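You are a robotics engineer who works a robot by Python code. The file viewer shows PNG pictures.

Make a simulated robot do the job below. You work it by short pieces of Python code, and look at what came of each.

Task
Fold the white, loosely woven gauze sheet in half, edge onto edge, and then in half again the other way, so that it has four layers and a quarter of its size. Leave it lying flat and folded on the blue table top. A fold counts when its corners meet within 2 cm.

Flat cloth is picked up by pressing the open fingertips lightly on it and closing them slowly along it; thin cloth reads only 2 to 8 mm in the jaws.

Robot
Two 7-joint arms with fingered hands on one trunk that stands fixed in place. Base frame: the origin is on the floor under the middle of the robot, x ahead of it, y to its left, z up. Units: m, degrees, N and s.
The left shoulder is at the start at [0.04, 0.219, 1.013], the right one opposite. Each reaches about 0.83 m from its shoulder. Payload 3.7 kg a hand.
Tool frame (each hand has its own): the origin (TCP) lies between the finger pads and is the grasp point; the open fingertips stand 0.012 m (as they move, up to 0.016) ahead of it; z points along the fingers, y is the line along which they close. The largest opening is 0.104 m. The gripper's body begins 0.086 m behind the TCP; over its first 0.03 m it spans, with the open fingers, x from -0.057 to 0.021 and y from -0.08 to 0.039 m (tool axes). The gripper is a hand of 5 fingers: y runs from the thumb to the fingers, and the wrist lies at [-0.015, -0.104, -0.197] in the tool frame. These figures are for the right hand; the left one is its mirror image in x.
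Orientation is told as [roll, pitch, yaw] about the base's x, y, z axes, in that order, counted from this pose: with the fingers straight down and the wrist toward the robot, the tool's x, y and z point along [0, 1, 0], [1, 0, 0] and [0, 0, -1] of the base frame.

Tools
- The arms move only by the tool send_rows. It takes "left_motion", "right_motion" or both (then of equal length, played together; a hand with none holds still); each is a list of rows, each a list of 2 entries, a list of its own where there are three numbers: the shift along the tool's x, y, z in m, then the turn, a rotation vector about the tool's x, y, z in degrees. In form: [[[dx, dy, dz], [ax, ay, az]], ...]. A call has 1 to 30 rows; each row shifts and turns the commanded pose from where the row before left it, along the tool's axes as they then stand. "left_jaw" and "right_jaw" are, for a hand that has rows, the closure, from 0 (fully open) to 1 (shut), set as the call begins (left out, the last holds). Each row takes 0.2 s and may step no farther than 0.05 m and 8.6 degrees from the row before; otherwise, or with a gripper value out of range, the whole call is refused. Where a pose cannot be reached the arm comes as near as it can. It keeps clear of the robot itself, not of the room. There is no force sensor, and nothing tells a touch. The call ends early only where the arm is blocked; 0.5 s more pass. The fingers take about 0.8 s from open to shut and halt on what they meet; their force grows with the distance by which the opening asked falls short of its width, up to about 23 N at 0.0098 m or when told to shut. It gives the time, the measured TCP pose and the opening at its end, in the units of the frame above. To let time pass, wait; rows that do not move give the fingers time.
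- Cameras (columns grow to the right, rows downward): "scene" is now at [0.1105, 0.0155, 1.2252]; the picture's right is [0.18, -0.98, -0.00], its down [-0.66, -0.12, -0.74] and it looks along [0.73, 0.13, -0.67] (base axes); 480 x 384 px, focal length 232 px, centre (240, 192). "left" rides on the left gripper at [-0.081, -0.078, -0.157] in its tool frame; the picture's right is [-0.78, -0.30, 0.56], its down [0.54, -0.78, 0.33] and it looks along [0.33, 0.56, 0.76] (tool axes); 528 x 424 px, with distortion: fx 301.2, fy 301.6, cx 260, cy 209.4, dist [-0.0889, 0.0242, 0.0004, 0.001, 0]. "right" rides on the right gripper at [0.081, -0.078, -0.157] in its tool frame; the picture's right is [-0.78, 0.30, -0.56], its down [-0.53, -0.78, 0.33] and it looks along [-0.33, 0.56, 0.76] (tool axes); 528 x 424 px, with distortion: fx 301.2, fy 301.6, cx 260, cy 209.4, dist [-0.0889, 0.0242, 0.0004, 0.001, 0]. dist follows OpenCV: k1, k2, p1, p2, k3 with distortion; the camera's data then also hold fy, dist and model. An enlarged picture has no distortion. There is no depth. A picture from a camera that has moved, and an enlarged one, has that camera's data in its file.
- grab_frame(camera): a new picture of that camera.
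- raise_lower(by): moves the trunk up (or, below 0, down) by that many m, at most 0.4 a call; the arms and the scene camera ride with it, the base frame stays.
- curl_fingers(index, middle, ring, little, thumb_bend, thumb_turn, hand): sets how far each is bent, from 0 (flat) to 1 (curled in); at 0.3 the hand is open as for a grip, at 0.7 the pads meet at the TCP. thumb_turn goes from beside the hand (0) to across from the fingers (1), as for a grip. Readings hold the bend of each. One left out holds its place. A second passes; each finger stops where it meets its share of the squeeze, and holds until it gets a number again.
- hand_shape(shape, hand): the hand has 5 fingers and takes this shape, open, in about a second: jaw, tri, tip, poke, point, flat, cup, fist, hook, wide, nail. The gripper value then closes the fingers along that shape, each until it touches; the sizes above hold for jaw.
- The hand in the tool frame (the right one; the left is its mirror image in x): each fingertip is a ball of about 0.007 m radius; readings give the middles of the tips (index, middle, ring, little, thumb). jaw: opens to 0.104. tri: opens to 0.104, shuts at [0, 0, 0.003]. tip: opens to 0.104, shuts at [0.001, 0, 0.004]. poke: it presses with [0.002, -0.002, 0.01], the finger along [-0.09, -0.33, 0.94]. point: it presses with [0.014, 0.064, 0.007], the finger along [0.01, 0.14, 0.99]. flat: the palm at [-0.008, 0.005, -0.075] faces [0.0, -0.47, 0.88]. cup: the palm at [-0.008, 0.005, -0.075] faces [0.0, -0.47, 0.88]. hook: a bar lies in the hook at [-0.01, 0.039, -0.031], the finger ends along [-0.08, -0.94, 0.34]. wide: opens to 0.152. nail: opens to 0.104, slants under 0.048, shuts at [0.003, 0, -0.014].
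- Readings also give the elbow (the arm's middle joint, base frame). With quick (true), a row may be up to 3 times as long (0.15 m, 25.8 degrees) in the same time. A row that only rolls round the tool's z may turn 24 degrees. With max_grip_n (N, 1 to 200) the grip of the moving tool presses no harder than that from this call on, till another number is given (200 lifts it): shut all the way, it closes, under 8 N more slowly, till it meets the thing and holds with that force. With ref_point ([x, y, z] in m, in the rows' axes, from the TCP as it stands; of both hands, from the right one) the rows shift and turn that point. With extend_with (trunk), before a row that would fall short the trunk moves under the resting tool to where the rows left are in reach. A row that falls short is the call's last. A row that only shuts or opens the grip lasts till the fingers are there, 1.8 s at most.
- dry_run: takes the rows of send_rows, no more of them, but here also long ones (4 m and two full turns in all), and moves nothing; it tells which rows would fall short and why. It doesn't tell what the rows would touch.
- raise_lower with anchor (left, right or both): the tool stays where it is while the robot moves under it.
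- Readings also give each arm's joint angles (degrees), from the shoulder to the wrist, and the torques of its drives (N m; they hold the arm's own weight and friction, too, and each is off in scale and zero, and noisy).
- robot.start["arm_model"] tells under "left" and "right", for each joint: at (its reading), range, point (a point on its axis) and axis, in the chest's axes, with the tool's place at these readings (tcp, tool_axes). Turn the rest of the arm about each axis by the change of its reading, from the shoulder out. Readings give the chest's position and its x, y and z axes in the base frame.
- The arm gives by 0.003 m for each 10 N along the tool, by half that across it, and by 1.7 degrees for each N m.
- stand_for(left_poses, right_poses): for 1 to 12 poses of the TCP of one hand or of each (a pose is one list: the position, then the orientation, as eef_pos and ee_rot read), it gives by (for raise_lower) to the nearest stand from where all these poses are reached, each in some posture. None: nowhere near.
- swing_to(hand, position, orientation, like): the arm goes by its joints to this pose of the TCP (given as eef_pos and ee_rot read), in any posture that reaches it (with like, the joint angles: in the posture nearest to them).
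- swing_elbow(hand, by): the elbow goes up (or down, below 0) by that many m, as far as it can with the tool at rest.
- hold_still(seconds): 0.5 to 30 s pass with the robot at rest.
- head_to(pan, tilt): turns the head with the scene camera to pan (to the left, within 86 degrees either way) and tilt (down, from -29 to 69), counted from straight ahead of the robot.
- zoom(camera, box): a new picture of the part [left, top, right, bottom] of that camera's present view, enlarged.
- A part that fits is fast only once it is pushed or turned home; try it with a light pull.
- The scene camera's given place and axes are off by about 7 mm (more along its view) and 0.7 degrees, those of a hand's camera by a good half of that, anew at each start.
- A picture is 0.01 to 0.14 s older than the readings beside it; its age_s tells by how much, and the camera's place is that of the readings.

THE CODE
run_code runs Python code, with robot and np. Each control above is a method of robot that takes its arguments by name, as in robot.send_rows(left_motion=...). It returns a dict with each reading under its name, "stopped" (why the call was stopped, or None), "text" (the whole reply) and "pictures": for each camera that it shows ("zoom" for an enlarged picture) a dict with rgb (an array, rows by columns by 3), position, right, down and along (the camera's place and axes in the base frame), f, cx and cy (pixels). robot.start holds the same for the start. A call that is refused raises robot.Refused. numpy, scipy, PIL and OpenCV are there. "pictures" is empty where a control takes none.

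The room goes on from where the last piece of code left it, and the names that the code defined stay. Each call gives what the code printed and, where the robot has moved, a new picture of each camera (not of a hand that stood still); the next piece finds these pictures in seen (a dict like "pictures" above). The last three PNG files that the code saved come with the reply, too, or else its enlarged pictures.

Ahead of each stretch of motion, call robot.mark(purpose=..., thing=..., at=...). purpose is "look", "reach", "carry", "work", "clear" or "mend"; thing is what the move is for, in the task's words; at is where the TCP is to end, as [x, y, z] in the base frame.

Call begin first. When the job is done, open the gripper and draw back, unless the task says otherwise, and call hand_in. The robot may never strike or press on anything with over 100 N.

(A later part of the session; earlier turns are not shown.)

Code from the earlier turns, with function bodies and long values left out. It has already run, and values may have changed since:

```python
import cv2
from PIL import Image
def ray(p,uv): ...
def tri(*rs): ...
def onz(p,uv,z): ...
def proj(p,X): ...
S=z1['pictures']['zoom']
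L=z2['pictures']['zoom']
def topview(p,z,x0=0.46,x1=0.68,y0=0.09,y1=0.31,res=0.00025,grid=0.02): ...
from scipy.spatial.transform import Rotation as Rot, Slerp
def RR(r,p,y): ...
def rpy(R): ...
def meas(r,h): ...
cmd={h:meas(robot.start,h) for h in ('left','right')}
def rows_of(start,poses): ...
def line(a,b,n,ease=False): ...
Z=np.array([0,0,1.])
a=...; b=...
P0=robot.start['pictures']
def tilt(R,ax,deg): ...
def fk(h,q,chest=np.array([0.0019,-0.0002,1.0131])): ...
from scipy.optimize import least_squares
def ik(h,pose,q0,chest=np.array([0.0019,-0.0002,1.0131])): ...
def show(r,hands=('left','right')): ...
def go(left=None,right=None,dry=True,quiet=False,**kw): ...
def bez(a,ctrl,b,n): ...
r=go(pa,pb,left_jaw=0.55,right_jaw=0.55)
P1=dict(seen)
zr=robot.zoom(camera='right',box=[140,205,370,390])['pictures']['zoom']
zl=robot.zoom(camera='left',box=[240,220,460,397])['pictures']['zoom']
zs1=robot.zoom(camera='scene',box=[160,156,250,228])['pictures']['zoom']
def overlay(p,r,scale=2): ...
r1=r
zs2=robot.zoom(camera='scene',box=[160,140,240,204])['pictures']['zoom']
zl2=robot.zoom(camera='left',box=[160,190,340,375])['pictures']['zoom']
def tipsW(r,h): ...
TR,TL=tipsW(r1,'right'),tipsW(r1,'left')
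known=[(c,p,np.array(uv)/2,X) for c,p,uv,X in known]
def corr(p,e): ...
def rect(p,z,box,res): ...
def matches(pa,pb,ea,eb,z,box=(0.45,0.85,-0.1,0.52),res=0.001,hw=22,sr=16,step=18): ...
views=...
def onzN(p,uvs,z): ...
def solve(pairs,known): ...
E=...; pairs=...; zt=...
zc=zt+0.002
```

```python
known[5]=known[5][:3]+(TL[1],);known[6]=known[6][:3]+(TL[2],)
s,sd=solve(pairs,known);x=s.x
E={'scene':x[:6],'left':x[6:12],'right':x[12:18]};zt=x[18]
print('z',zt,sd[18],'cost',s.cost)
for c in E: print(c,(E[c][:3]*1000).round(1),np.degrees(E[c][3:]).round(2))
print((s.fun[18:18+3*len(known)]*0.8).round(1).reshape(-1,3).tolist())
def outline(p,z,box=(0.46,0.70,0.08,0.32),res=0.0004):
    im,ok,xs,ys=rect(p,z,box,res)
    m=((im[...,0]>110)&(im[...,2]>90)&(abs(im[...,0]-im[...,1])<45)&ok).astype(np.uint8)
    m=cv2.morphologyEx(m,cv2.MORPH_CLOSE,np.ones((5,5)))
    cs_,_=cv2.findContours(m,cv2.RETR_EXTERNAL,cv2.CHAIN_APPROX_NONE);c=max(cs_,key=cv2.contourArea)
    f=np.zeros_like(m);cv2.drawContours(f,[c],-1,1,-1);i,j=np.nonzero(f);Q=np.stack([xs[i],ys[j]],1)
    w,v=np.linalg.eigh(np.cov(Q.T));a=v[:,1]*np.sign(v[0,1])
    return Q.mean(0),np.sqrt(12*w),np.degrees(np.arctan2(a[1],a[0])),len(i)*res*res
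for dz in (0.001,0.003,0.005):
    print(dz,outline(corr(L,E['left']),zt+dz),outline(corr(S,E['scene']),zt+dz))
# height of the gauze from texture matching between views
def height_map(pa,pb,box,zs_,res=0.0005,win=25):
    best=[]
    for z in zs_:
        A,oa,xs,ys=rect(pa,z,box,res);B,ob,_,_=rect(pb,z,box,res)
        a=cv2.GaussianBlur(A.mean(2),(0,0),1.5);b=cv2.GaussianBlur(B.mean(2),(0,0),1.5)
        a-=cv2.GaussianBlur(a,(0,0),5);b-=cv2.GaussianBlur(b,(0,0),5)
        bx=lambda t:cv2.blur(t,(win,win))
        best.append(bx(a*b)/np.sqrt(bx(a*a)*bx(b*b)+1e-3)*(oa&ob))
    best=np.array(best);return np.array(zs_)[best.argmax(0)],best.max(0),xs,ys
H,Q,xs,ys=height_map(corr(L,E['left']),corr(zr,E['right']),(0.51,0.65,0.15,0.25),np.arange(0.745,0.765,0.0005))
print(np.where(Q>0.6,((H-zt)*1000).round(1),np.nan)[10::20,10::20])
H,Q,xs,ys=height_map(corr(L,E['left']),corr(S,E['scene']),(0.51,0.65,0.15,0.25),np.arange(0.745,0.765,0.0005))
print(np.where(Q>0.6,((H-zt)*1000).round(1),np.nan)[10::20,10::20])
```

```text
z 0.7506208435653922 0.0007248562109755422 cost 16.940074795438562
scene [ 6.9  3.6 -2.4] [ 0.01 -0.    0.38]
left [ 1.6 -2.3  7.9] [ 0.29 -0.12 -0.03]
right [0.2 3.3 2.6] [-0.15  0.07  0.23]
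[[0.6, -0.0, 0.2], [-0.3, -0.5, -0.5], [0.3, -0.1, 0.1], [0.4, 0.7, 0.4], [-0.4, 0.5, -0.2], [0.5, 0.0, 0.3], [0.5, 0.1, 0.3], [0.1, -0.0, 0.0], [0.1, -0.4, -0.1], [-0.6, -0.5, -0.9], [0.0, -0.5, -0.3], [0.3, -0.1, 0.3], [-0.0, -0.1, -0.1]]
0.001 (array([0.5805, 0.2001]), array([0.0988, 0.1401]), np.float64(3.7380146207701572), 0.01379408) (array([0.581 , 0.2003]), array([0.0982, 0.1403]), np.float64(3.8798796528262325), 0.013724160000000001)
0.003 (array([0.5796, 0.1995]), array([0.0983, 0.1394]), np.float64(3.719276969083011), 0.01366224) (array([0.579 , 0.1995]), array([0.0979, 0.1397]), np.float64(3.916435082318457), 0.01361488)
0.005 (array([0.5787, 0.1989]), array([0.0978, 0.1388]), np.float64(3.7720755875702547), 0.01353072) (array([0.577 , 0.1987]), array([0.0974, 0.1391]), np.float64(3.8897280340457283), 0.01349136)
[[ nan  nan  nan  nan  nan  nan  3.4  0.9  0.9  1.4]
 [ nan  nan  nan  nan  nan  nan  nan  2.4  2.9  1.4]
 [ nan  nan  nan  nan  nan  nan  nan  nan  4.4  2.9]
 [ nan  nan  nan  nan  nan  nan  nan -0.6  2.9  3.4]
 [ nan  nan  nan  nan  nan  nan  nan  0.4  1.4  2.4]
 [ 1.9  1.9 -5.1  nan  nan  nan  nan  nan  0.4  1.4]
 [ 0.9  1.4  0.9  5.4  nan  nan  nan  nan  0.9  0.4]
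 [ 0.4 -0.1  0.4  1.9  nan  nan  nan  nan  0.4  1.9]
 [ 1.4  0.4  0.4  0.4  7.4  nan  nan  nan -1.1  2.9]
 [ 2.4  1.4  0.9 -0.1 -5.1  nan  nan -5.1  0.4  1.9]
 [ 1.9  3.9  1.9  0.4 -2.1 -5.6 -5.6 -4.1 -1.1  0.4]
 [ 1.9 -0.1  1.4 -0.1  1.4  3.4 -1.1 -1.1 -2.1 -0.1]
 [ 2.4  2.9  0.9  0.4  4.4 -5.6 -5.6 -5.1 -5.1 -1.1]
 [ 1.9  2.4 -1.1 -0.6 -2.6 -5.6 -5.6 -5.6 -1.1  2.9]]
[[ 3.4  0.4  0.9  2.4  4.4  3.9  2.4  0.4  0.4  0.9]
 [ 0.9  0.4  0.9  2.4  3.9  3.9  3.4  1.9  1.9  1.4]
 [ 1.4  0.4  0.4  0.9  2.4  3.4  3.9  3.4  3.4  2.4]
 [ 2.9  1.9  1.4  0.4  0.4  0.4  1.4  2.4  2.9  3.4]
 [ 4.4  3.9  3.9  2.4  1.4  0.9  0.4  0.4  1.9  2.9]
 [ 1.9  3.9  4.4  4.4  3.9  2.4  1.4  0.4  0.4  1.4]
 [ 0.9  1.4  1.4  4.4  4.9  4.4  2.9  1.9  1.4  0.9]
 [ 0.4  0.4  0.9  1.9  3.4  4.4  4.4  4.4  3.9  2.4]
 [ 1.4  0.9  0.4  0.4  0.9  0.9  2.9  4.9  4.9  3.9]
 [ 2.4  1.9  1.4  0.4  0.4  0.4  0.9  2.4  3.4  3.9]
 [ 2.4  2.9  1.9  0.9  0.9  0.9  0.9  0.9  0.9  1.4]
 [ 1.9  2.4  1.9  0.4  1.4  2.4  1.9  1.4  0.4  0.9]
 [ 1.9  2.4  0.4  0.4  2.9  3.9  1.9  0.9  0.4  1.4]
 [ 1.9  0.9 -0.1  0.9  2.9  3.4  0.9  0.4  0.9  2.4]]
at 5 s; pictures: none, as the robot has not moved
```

```python
C=np.array([0.580,0.1998,zt]);th=np.radians(3.8);U=np.array([np.cos(th),np.sin(th),0]);V=np.array([-np.sin(th),np.cos(th),0])
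RL=RR(0,0,-86.2);RRt=RR(0,0,93.8)
gl=(C+0.048*U+0.018*Z+np.array([0.0015,0,-0.0005]),RL);gr=(C-0.051*U+0.018*Z+np.array([-0.001,-0.0003,0]),RRt)
pa=bez(cmd['left'],[gl[0]+0.03*Z],gl,6);pb=bez(cmd['right'],[gr[0]+0.03*Z],gr,6)
robot.mark(purpose='reach',thing='gauze sheet',at=gl[0].round(3).tolist())
r=go(pa,pb,left_jaw=0.70,right_jaw=0.70)
def uvz(X): 
    X=np.atleast_2d(X)-C;return (np.stack([X@U,X@V,X[:,2]],1)*1000).round(1)
for h in ('left','right'): print(h,uvz(tipsW(r,h)).tolist())
def zoom_at(cam,X,half,name=None,scale=2):
    p=corr(robot.grab_frame(camera=cam)['pictures'][cam],E[cam]);u,v=proj(p,X)[0]
    H,W=p['rgb'].shape[:2];hw=half;hh=half*H/W
    u=np.clip(u,hw,W-hw);v=np.clip(v,hh,H-hh)
    z=corr(robot.zoom(camera=cam,box=[int(u-hw),int(v-hh),int(u+hw),int(v+hh)])['pictures']['zoom'],E[cam])
    if name: Image.fromarray(z['rgb']).resize((z['rgb'].shape[1]*scale,z['rgb'].shape[0]*scale),Image.LANCZOS).save(name)
    return z
a=zoom_at('scene',C,42,'a.png');b=zoom_at('right',C-0.02*U,130,'b.png');c=zoom_at('left',C+0.04*U,130,'c.png')
```

```text
t 6.9 stopped None
left pos [0.6277 0.2021 0.7685] err mm [-1.7 -0.9  0.4] rot [0.1, -0.1, -86.5] w 0.0303 bend [0.58, 0.58, 0.58, 0.58, 0.58, 1.0]
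   tips tool [[-0.0057, 0.0216, 0.0043], [0.011, 0.0234, 0.005], [0.027, 0.0233, -0.0003], [-0.0001, -0.0233, 0.0034]] tip z [0.7642 0.7636 0.7689 0.7814 0.7651]
   q [77.5, 19.4, -53.2, 28.2, 92.5, -88.6, -82.0] tau [15.98, 0.12, 1.54, 4.27, 0.48, -0.01, -0.04]
right pos [0.5279 0.1983 0.77  ] err mm [-0.2  2.2  1.4] rot [-0.3, 0.1, 93.7] w 0.0324 bend [0.58, 0.58, 0.58, 0.58, 0.57, 1.0]
   tips tool [[0.0062, 0.0221, 0.0045], [-0.0111, 0.0225, 0.0032], [-0.027, 0.0234, -0.0007], [0.0003, -0.0224, 0.0012]] tip z [0.7654 0.7668 0.7708 0.7826 0.7688]
   q [82.2, -16.3, -80.6, 32.5, 104.2, -64.6, -52.0] tau [17.46, -1.84, 3.87, 1.93, 0.51, 0.43, -0.08]
left [[41.9, -22.4, 13.6], [58.6, -24.3, 12.9], [74.6, -24.3, 18.3], [89.5, -27.5, 30.8], [47.8, 22.4, 14.4]]
right [[-58.2, 24.1, 14.8], [-40.9, 24.4, 16.2], [-25.0, 25.3, 20.2], [-9.3, 27.9, 32.0], [-52.4, -20.4, 18.2]]
at 7 s; pictures: scene, right, left, a.png, b.png, c.png
```

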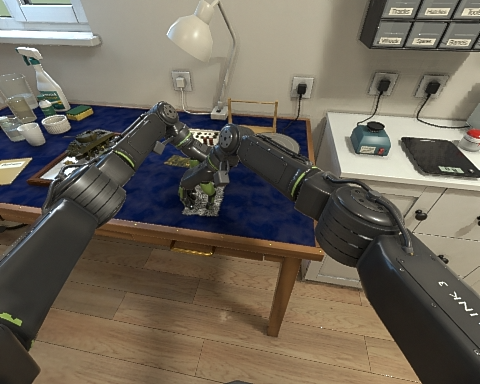

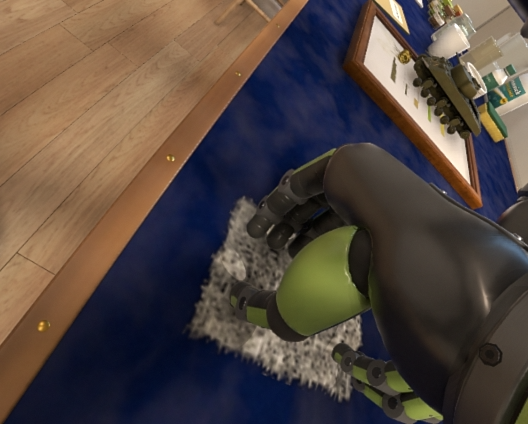

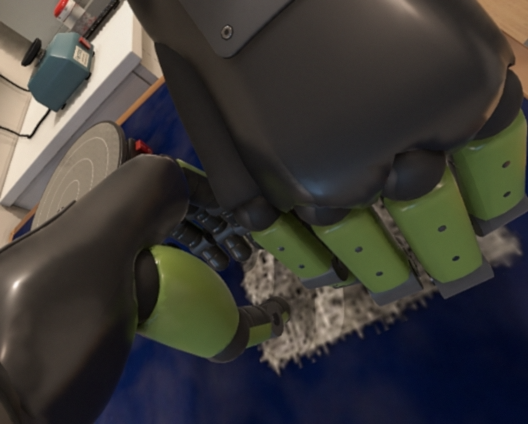

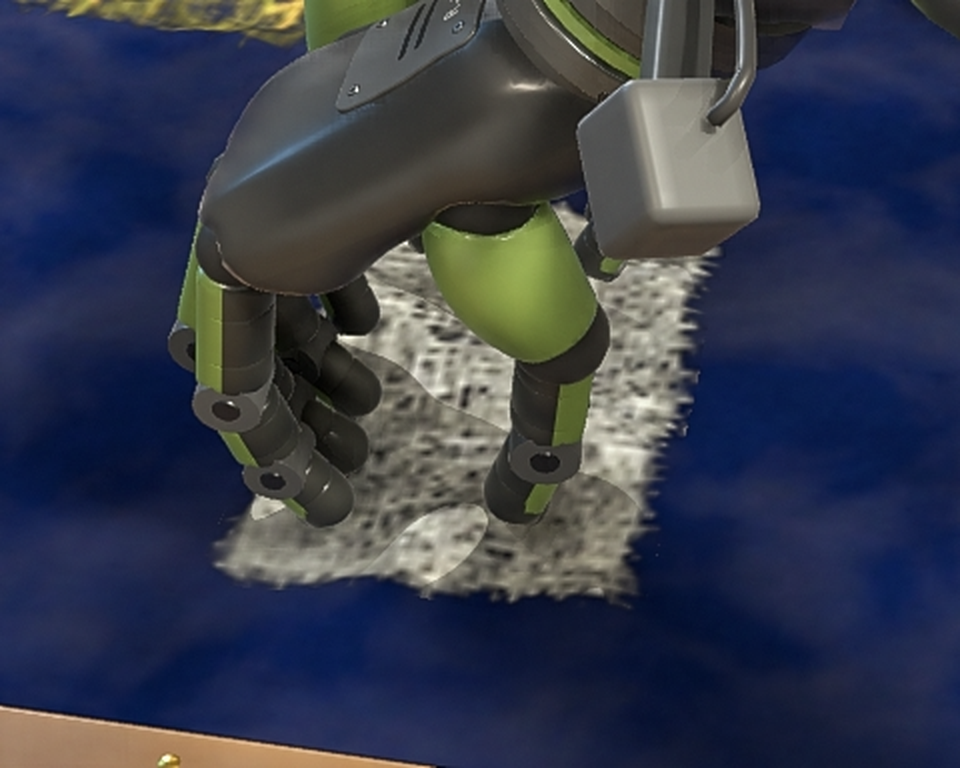

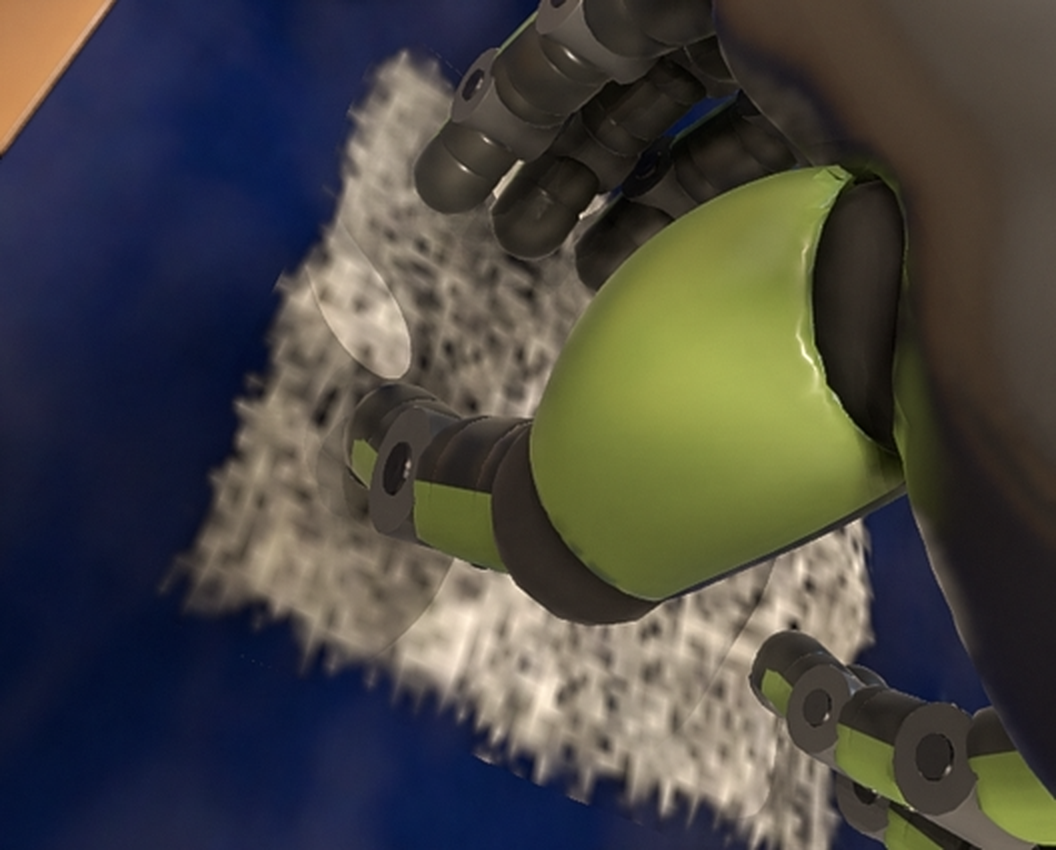

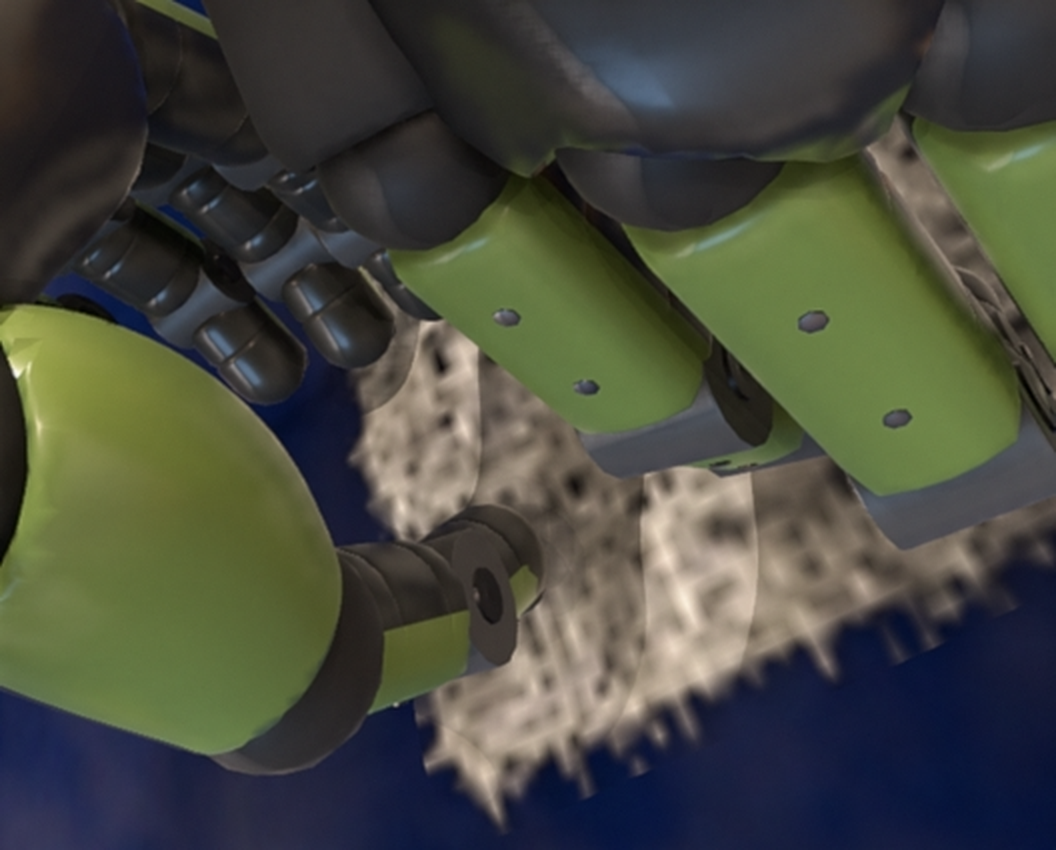

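```python
def tturn(R,v): return R@Rot.from_rotvec(np.radians(v)).as_matrix()
gl=(cmd['left'][0]-0.0070*Z+0.0003*V,tturn(RL,[-1,0,0]));gr=(cmd['right'][0]-0.0085*Z-0.0015*V,tturn(RRt,[-1,0,0]))
robot.mark(purpose='reach',thing='gauze sheet',at=gl[0].round(3).tolist())
r=go(line(cmd['left'],gl,3),line(cmd['right'],gr,3))
for h in ('left','right'): print(h,uvz(tipsW(r,h)).tolist())
a=zoom_at('scene',C,42,'a.png');b=zoom_at('right',C-0.02*U,130,'b.png');c=zoom_at('left',C+0.04*U,130,'c.png')
```

```text
t 8.0 stopped None
left pos [0.6278 0.2033 0.7627] err mm [-1.6  0.   1.6] rot [0.1, -0.9, -86.2] w 0.0301 bend [0.58, 0.58, 0.58, 0.58, 0.58, 1.0]
   tips tool [[-0.0057, 0.0216, 0.0043], [0.011, 0.0234, 0.005], [0.027, 0.0233, -0.0003], [-0.0001, -0.0238, 0.0025]] tip z [0.7587 0.7581 0.7634 0.776  0.7598]
   q [76.8, 19.5, -52.6, 27.9, 92.8, -88.2, -82.6] tau [14.97, -0.98, 1.15, 3.45, 0.29, -0.06, -0.11]
right pos [0.5287 0.1966 0.7625] err mm [0.5 2.  2.4] rot [-0.1, -1.1, 93.9] w 0.0324 bend [0.58, 0.58, 0.58, 0.58, 0.57, 1.0]
   tips tool [[0.0062, 0.0221, 0.0045], [-0.0111, 0.0225, 0.0032], [-0.027, 0.0234, -0.0007], [0.0003, -0.0224, 0.0012]] tip z [0.7584 0.7598 0.7637 0.7755 0.7609]
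   q [81.0, -15.8, -80.0, 32.4, 104.4, -64.0, -53.5] tau [16.57, -2.32, 3.64, 1.71, 0.46, 0.33, -0.14]
left [[42.2, -21.3, 8.1], [58.9, -23.2, 7.5], [74.9, -23.0, 12.8], [89.8, -25.9, 25.4], [47.8, 24.1, 9.2]]
right [[-57.6, 22.4, 7.8], [-40.3, 22.8, 9.1], [-24.4, 23.6, 13.1], [-8.7, 26.0, 24.9], [-51.7, -22.2, 10.2]]
at 8 s; pictures: scene, right, left, a.png, b.png, c.png
```

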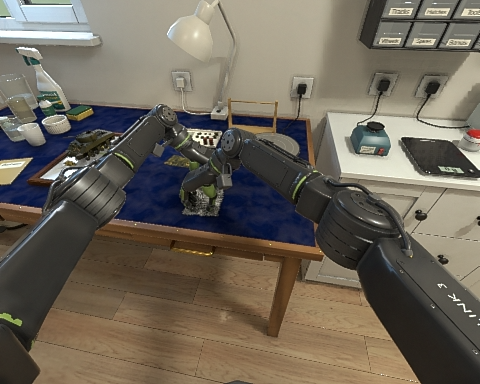

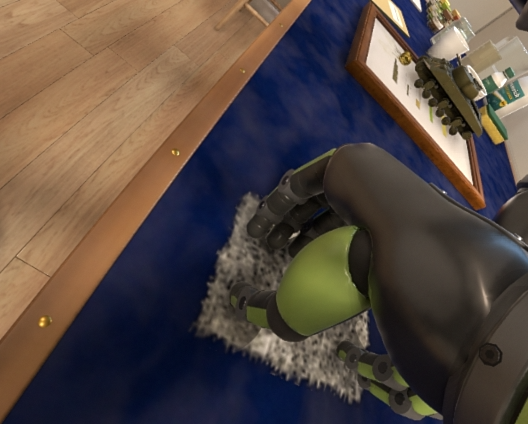

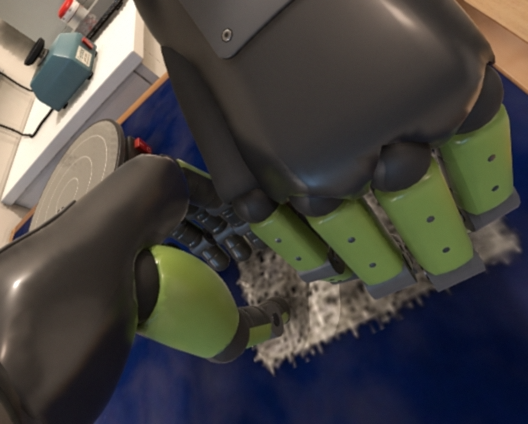

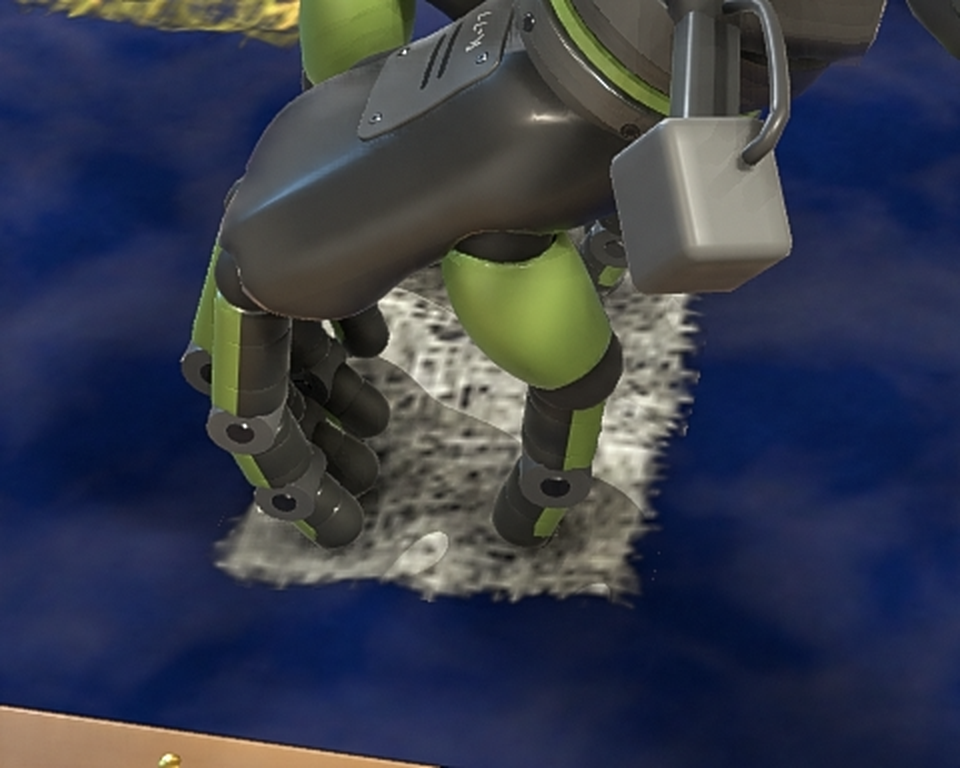

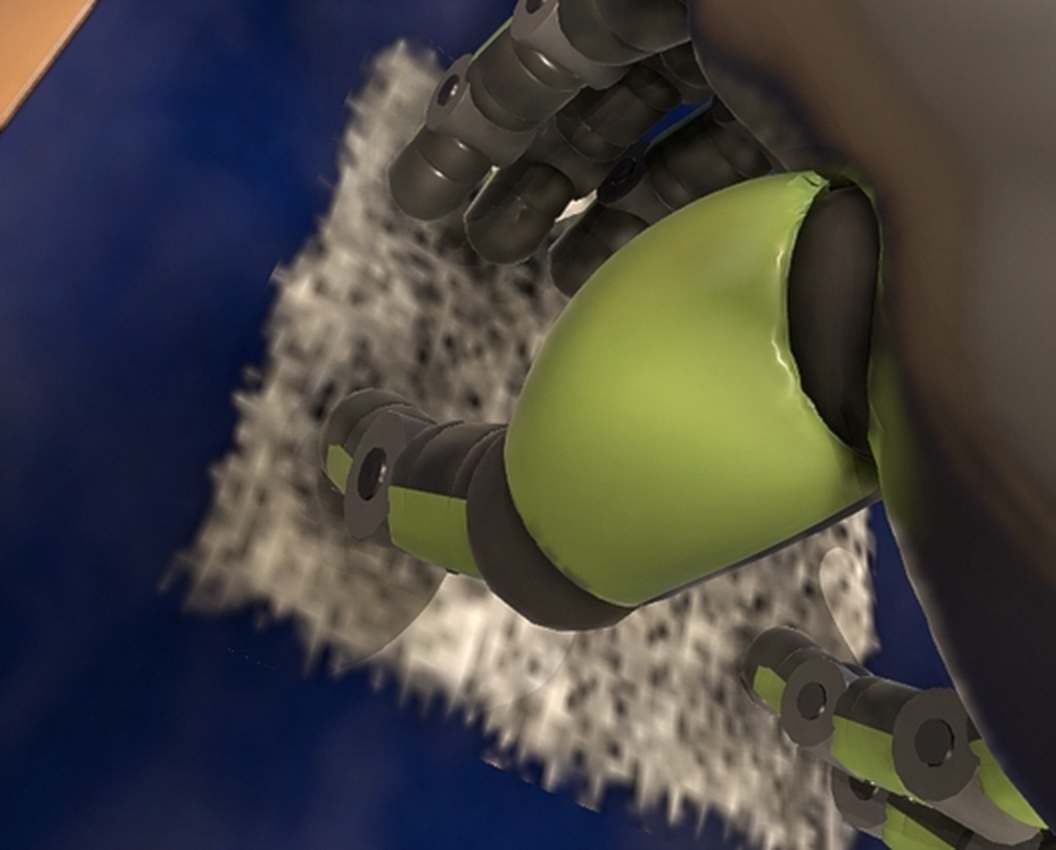

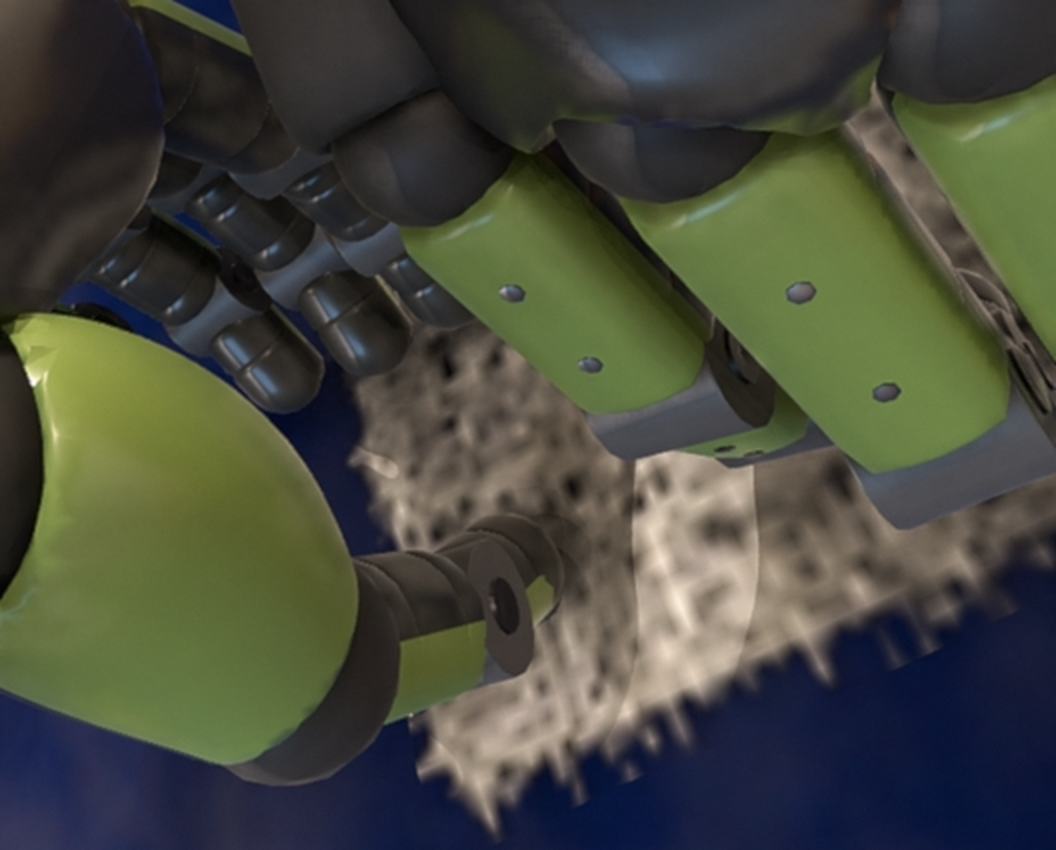

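```python
robot.mark(purpose='work',thing='gauze sheet',at=(cmd['left'][0]-0.0008*Z).round(3).tolist())
gl=(cmd['left'][0]-0.0008*Z,cmd['left'][1]);gr=(cmd['right'][0]-0.0009*Z,tturn(cmd['right'][1],[-0.4,0,0]))
r=go([gl],[gr],left_jaw=0.74,right_jaw=0.745,max_grip_n=10)
r=go([gl],[gr],left_jaw=0.79,right_jaw=0.795,dry=False)
for h in ('left','right'): print(h,uvz(tipsW(r,h)).tolist())
a=zoom_at('scene',C,42,'a.png');b=zoom_at('right',C-0.02*U,130,'b.png');c=zoom_at('left',C+0.04*U,130,'c.png')
```

```text
t 8.7 stopped None
left pos [0.6272 0.2015 0.7611] err mm [-2.2 -1.8  0.8] rot [0.0, -1.2, -86.2] w 0.0264 bend [0.63, 0.61, 0.63, 0.63, 0.61, 1.0]
   tips tool [[-0.0058, 0.0163, 0.0032], [0.0116, 0.019, 0.0025], [0.0267, 0.0159, 0.0], [-0.0015, -0.013, 0.001]] tip z [0.7582 0.759  0.7614 0.7736 0.7598]
   q [76.7, 19.4, -52.6, 27.9, 92.8, -88.1, -82.6] tau [14.46, 0.64, 1.25, 4.04, 0.21, -0.01, -0.02]
right pos [0.5273 0.1958 0.7618] err mm [-0.9  1.2  2.6] rot [0.1, -1.4, 93.9] w 0.0263 bend [0.62, 0.61, 0.61, 0.61, 0.61, 1.0]
   tips tool [[0.0061, 0.0181, 0.0035], [-0.0111, 0.0194, 0.0028], [-0.0265, 0.0189, -0.0005], [0.0, -0.016, 0.002]] tip z [0.7588 0.7595 0.7627 0.7731 0.7594]
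   q [80.7, -15.2, -79.8, 33.3, 104.5, -63.8, -53.4] tau [16.44, -1.91, 3.22, 1.59, 0.31, 0.29, -0.09]
t 10.0 stopped None
left pos [0.627  0.2013 0.7615] err mm [-2.4 -2.   1.2] rot [0.0, -1.3, -86.1] w 0.0184 bend [0.65, 0.64, 0.67, 0.67, 0.64, 1.0]
   tips tool [[-0.0069, 0.0137, 0.0026], [0.0111, 0.0159, 0.0026], [0.0267, 0.0111, 0.0003], [0.0004, -0.012, 0.0024]] tip z [0.7592 0.7593 0.7615 0.7739 0.7588]
   q [76.6, 19.5, -52.5, 28.0, 92.9, -88.1, -82.5] tau [14.47, 0.64, 0.68, 3.68, -0.11, -0.05, -0.09]
right pos [0.5274 0.1955 0.7614] err mm [-0.8  0.9  2.2] rot [0.0, -1.4, 93.9] w 0.0181 bend [0.67, 0.65, 0.67, 0.67, 0.64, 1.0]
   tips tool [[0.0056, 0.0124, 0.0023], [-0.0111, 0.0138, 0.003], [-0.0265, 0.0104, -0.0004], [-0.0001, -0.0093, 0.0002]] tip z [0.7594 0.7587 0.7621 0.7746 0.761 ]
   q [80.7, -15.2, -79.8, 33.3, 104.4, -63.8, -53.5] tau [16.72, -1.57, 3.59, 1.8, 0.49, 0.46, -0.09]
left [[40.1, -15.4, 8.6], [58.1, -17.6, 8.6], [73.7, -12.7, 10.8], [88.3, -15.2, 23.3], [47.4, 10.3, 8.2]]
right [[-58.4, 11.6, 8.8], [-41.7, 13.1, 8.1], [-26.3, 9.6, 11.4], [-10.8, 12.1, 24.0], [-52.7, -10.1, 10.4]]
at 11 s; pictures: scene, right, left, a.png, b.png, c.png
```

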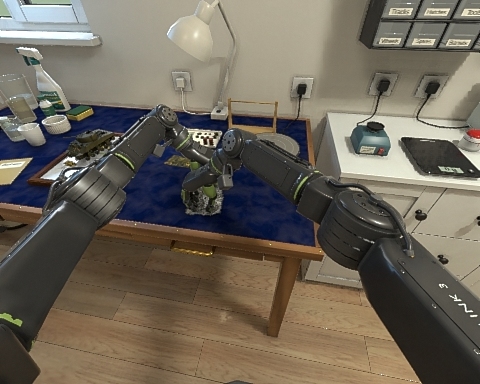

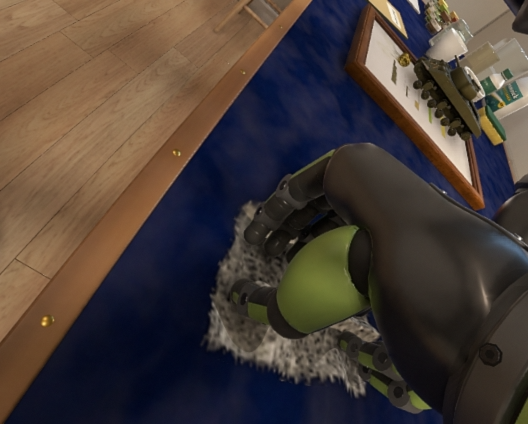

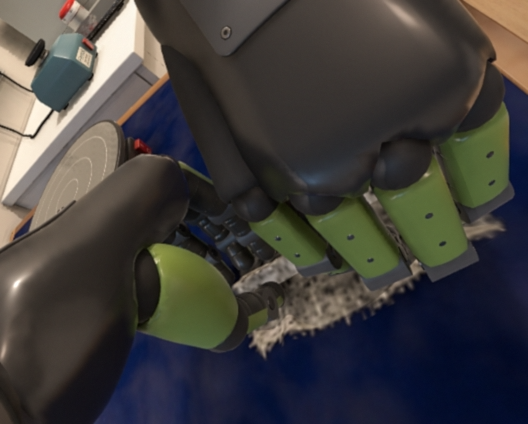

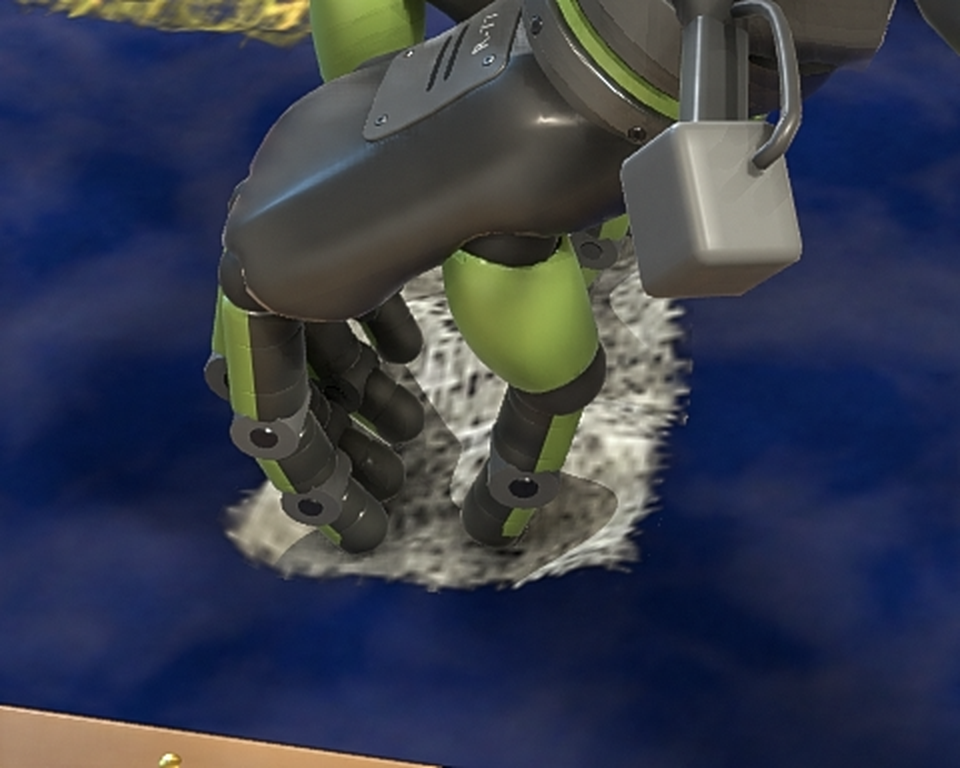

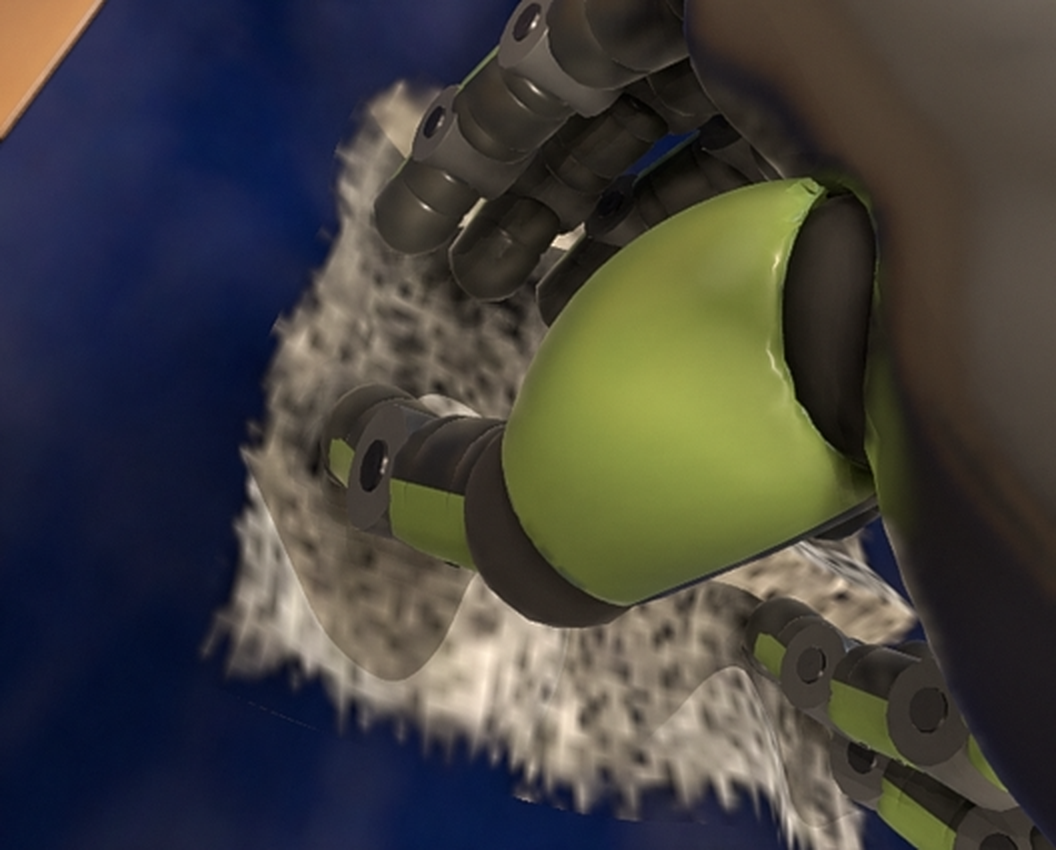

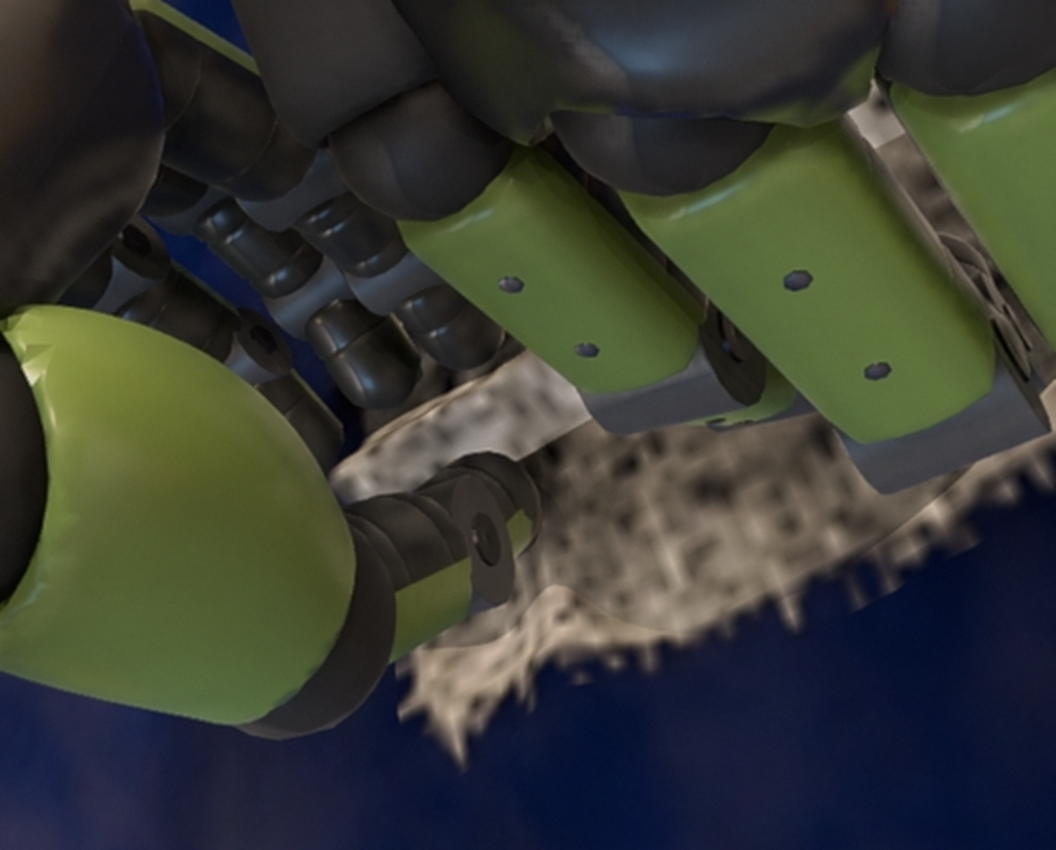

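```python
r2=r
zc=zt+0.002
tv=lambda p,z=zc:topview(p,z,x0=0.48,x1=0.68,y0=0.11,y1=0.29)
Image.fromarray(np.hstack([tv(a),tv(b),tv(corr(L,E['left']))])).save('top.png')
b2=zoom_at('right',C-0.05*U,65,'b.png');a2=zoom_at('scene',C-0.04*U,24,'a.png')
```

```text
at 11 s; pictures: b.png, a.png
```

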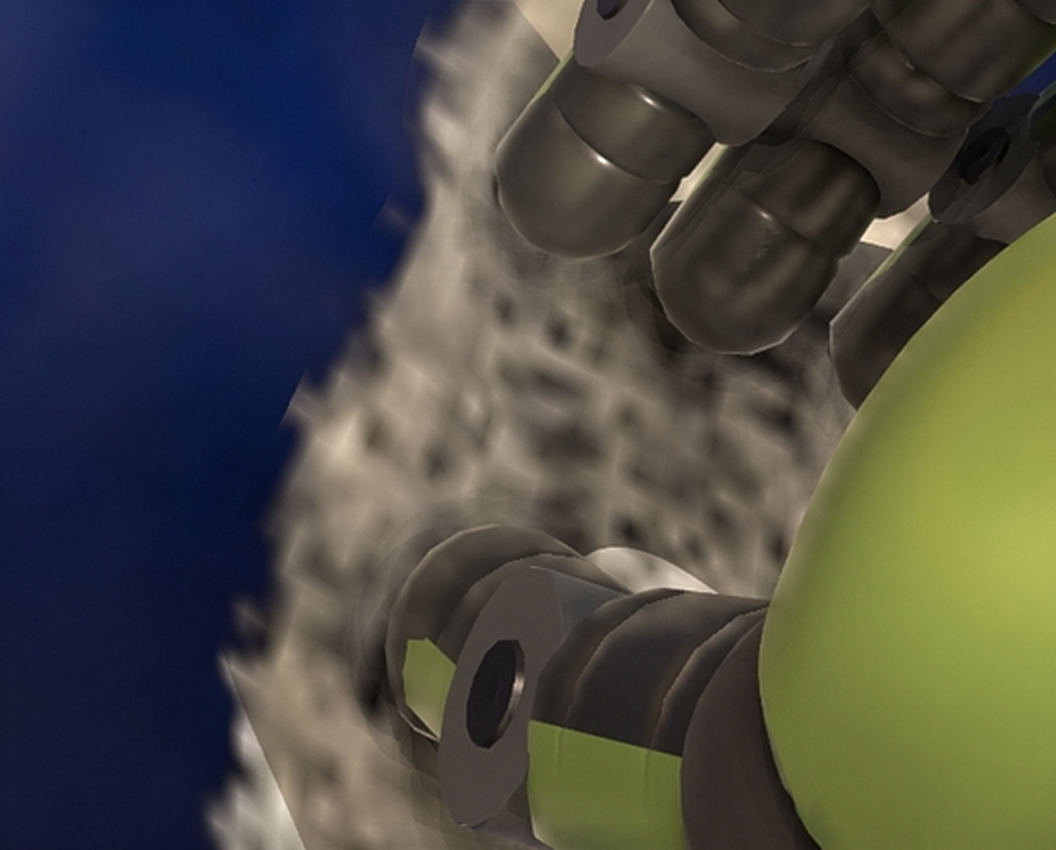

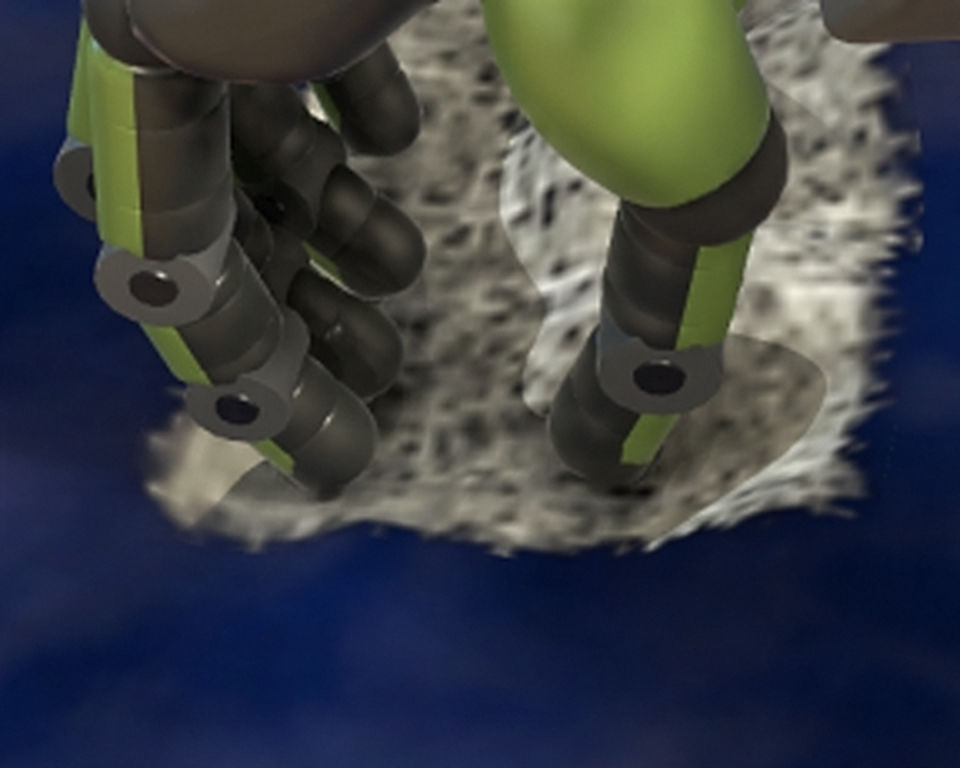

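View /workdir/runs/start0/top.png

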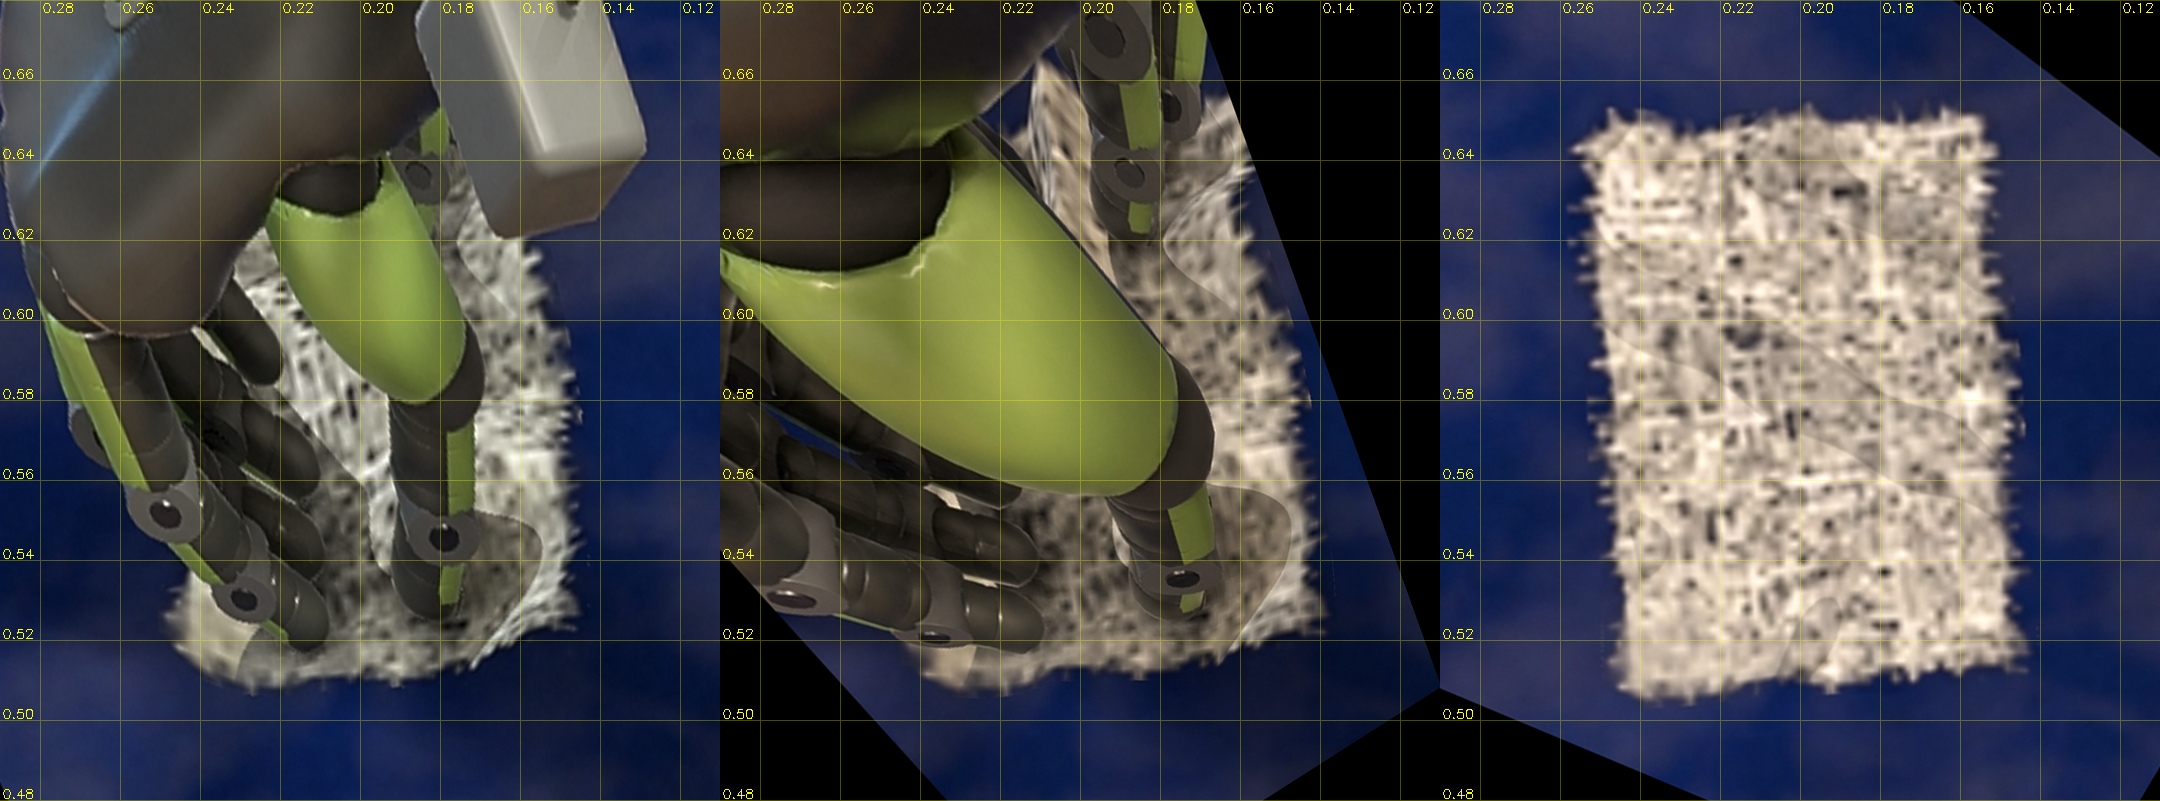

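```python
def norm(im):
    g=im.astype(np.float32).mean(2);m=cv2.GaussianBlur(g,(0,0),30);o=np.clip(g/m*140,0,255).astype(np.uint8);return np.dstack([o]*3)
tv2=lambda p,z=zc:topview(p,z,x0=0.50,x1=0.58,y0=0.14,y1=0.26,res=0.000125,grid=0.01)
Image.fromarray(np.vstack([np.hstack([norm(tv2(corr(zr,E['right']))),norm(tv2(corr(S,E['scene'])))]),np.hstack([norm(tv2(b)),norm(tv2(a2))])])).save('top2.png')
```

```text
at 11 s; pictures: top2.png
```

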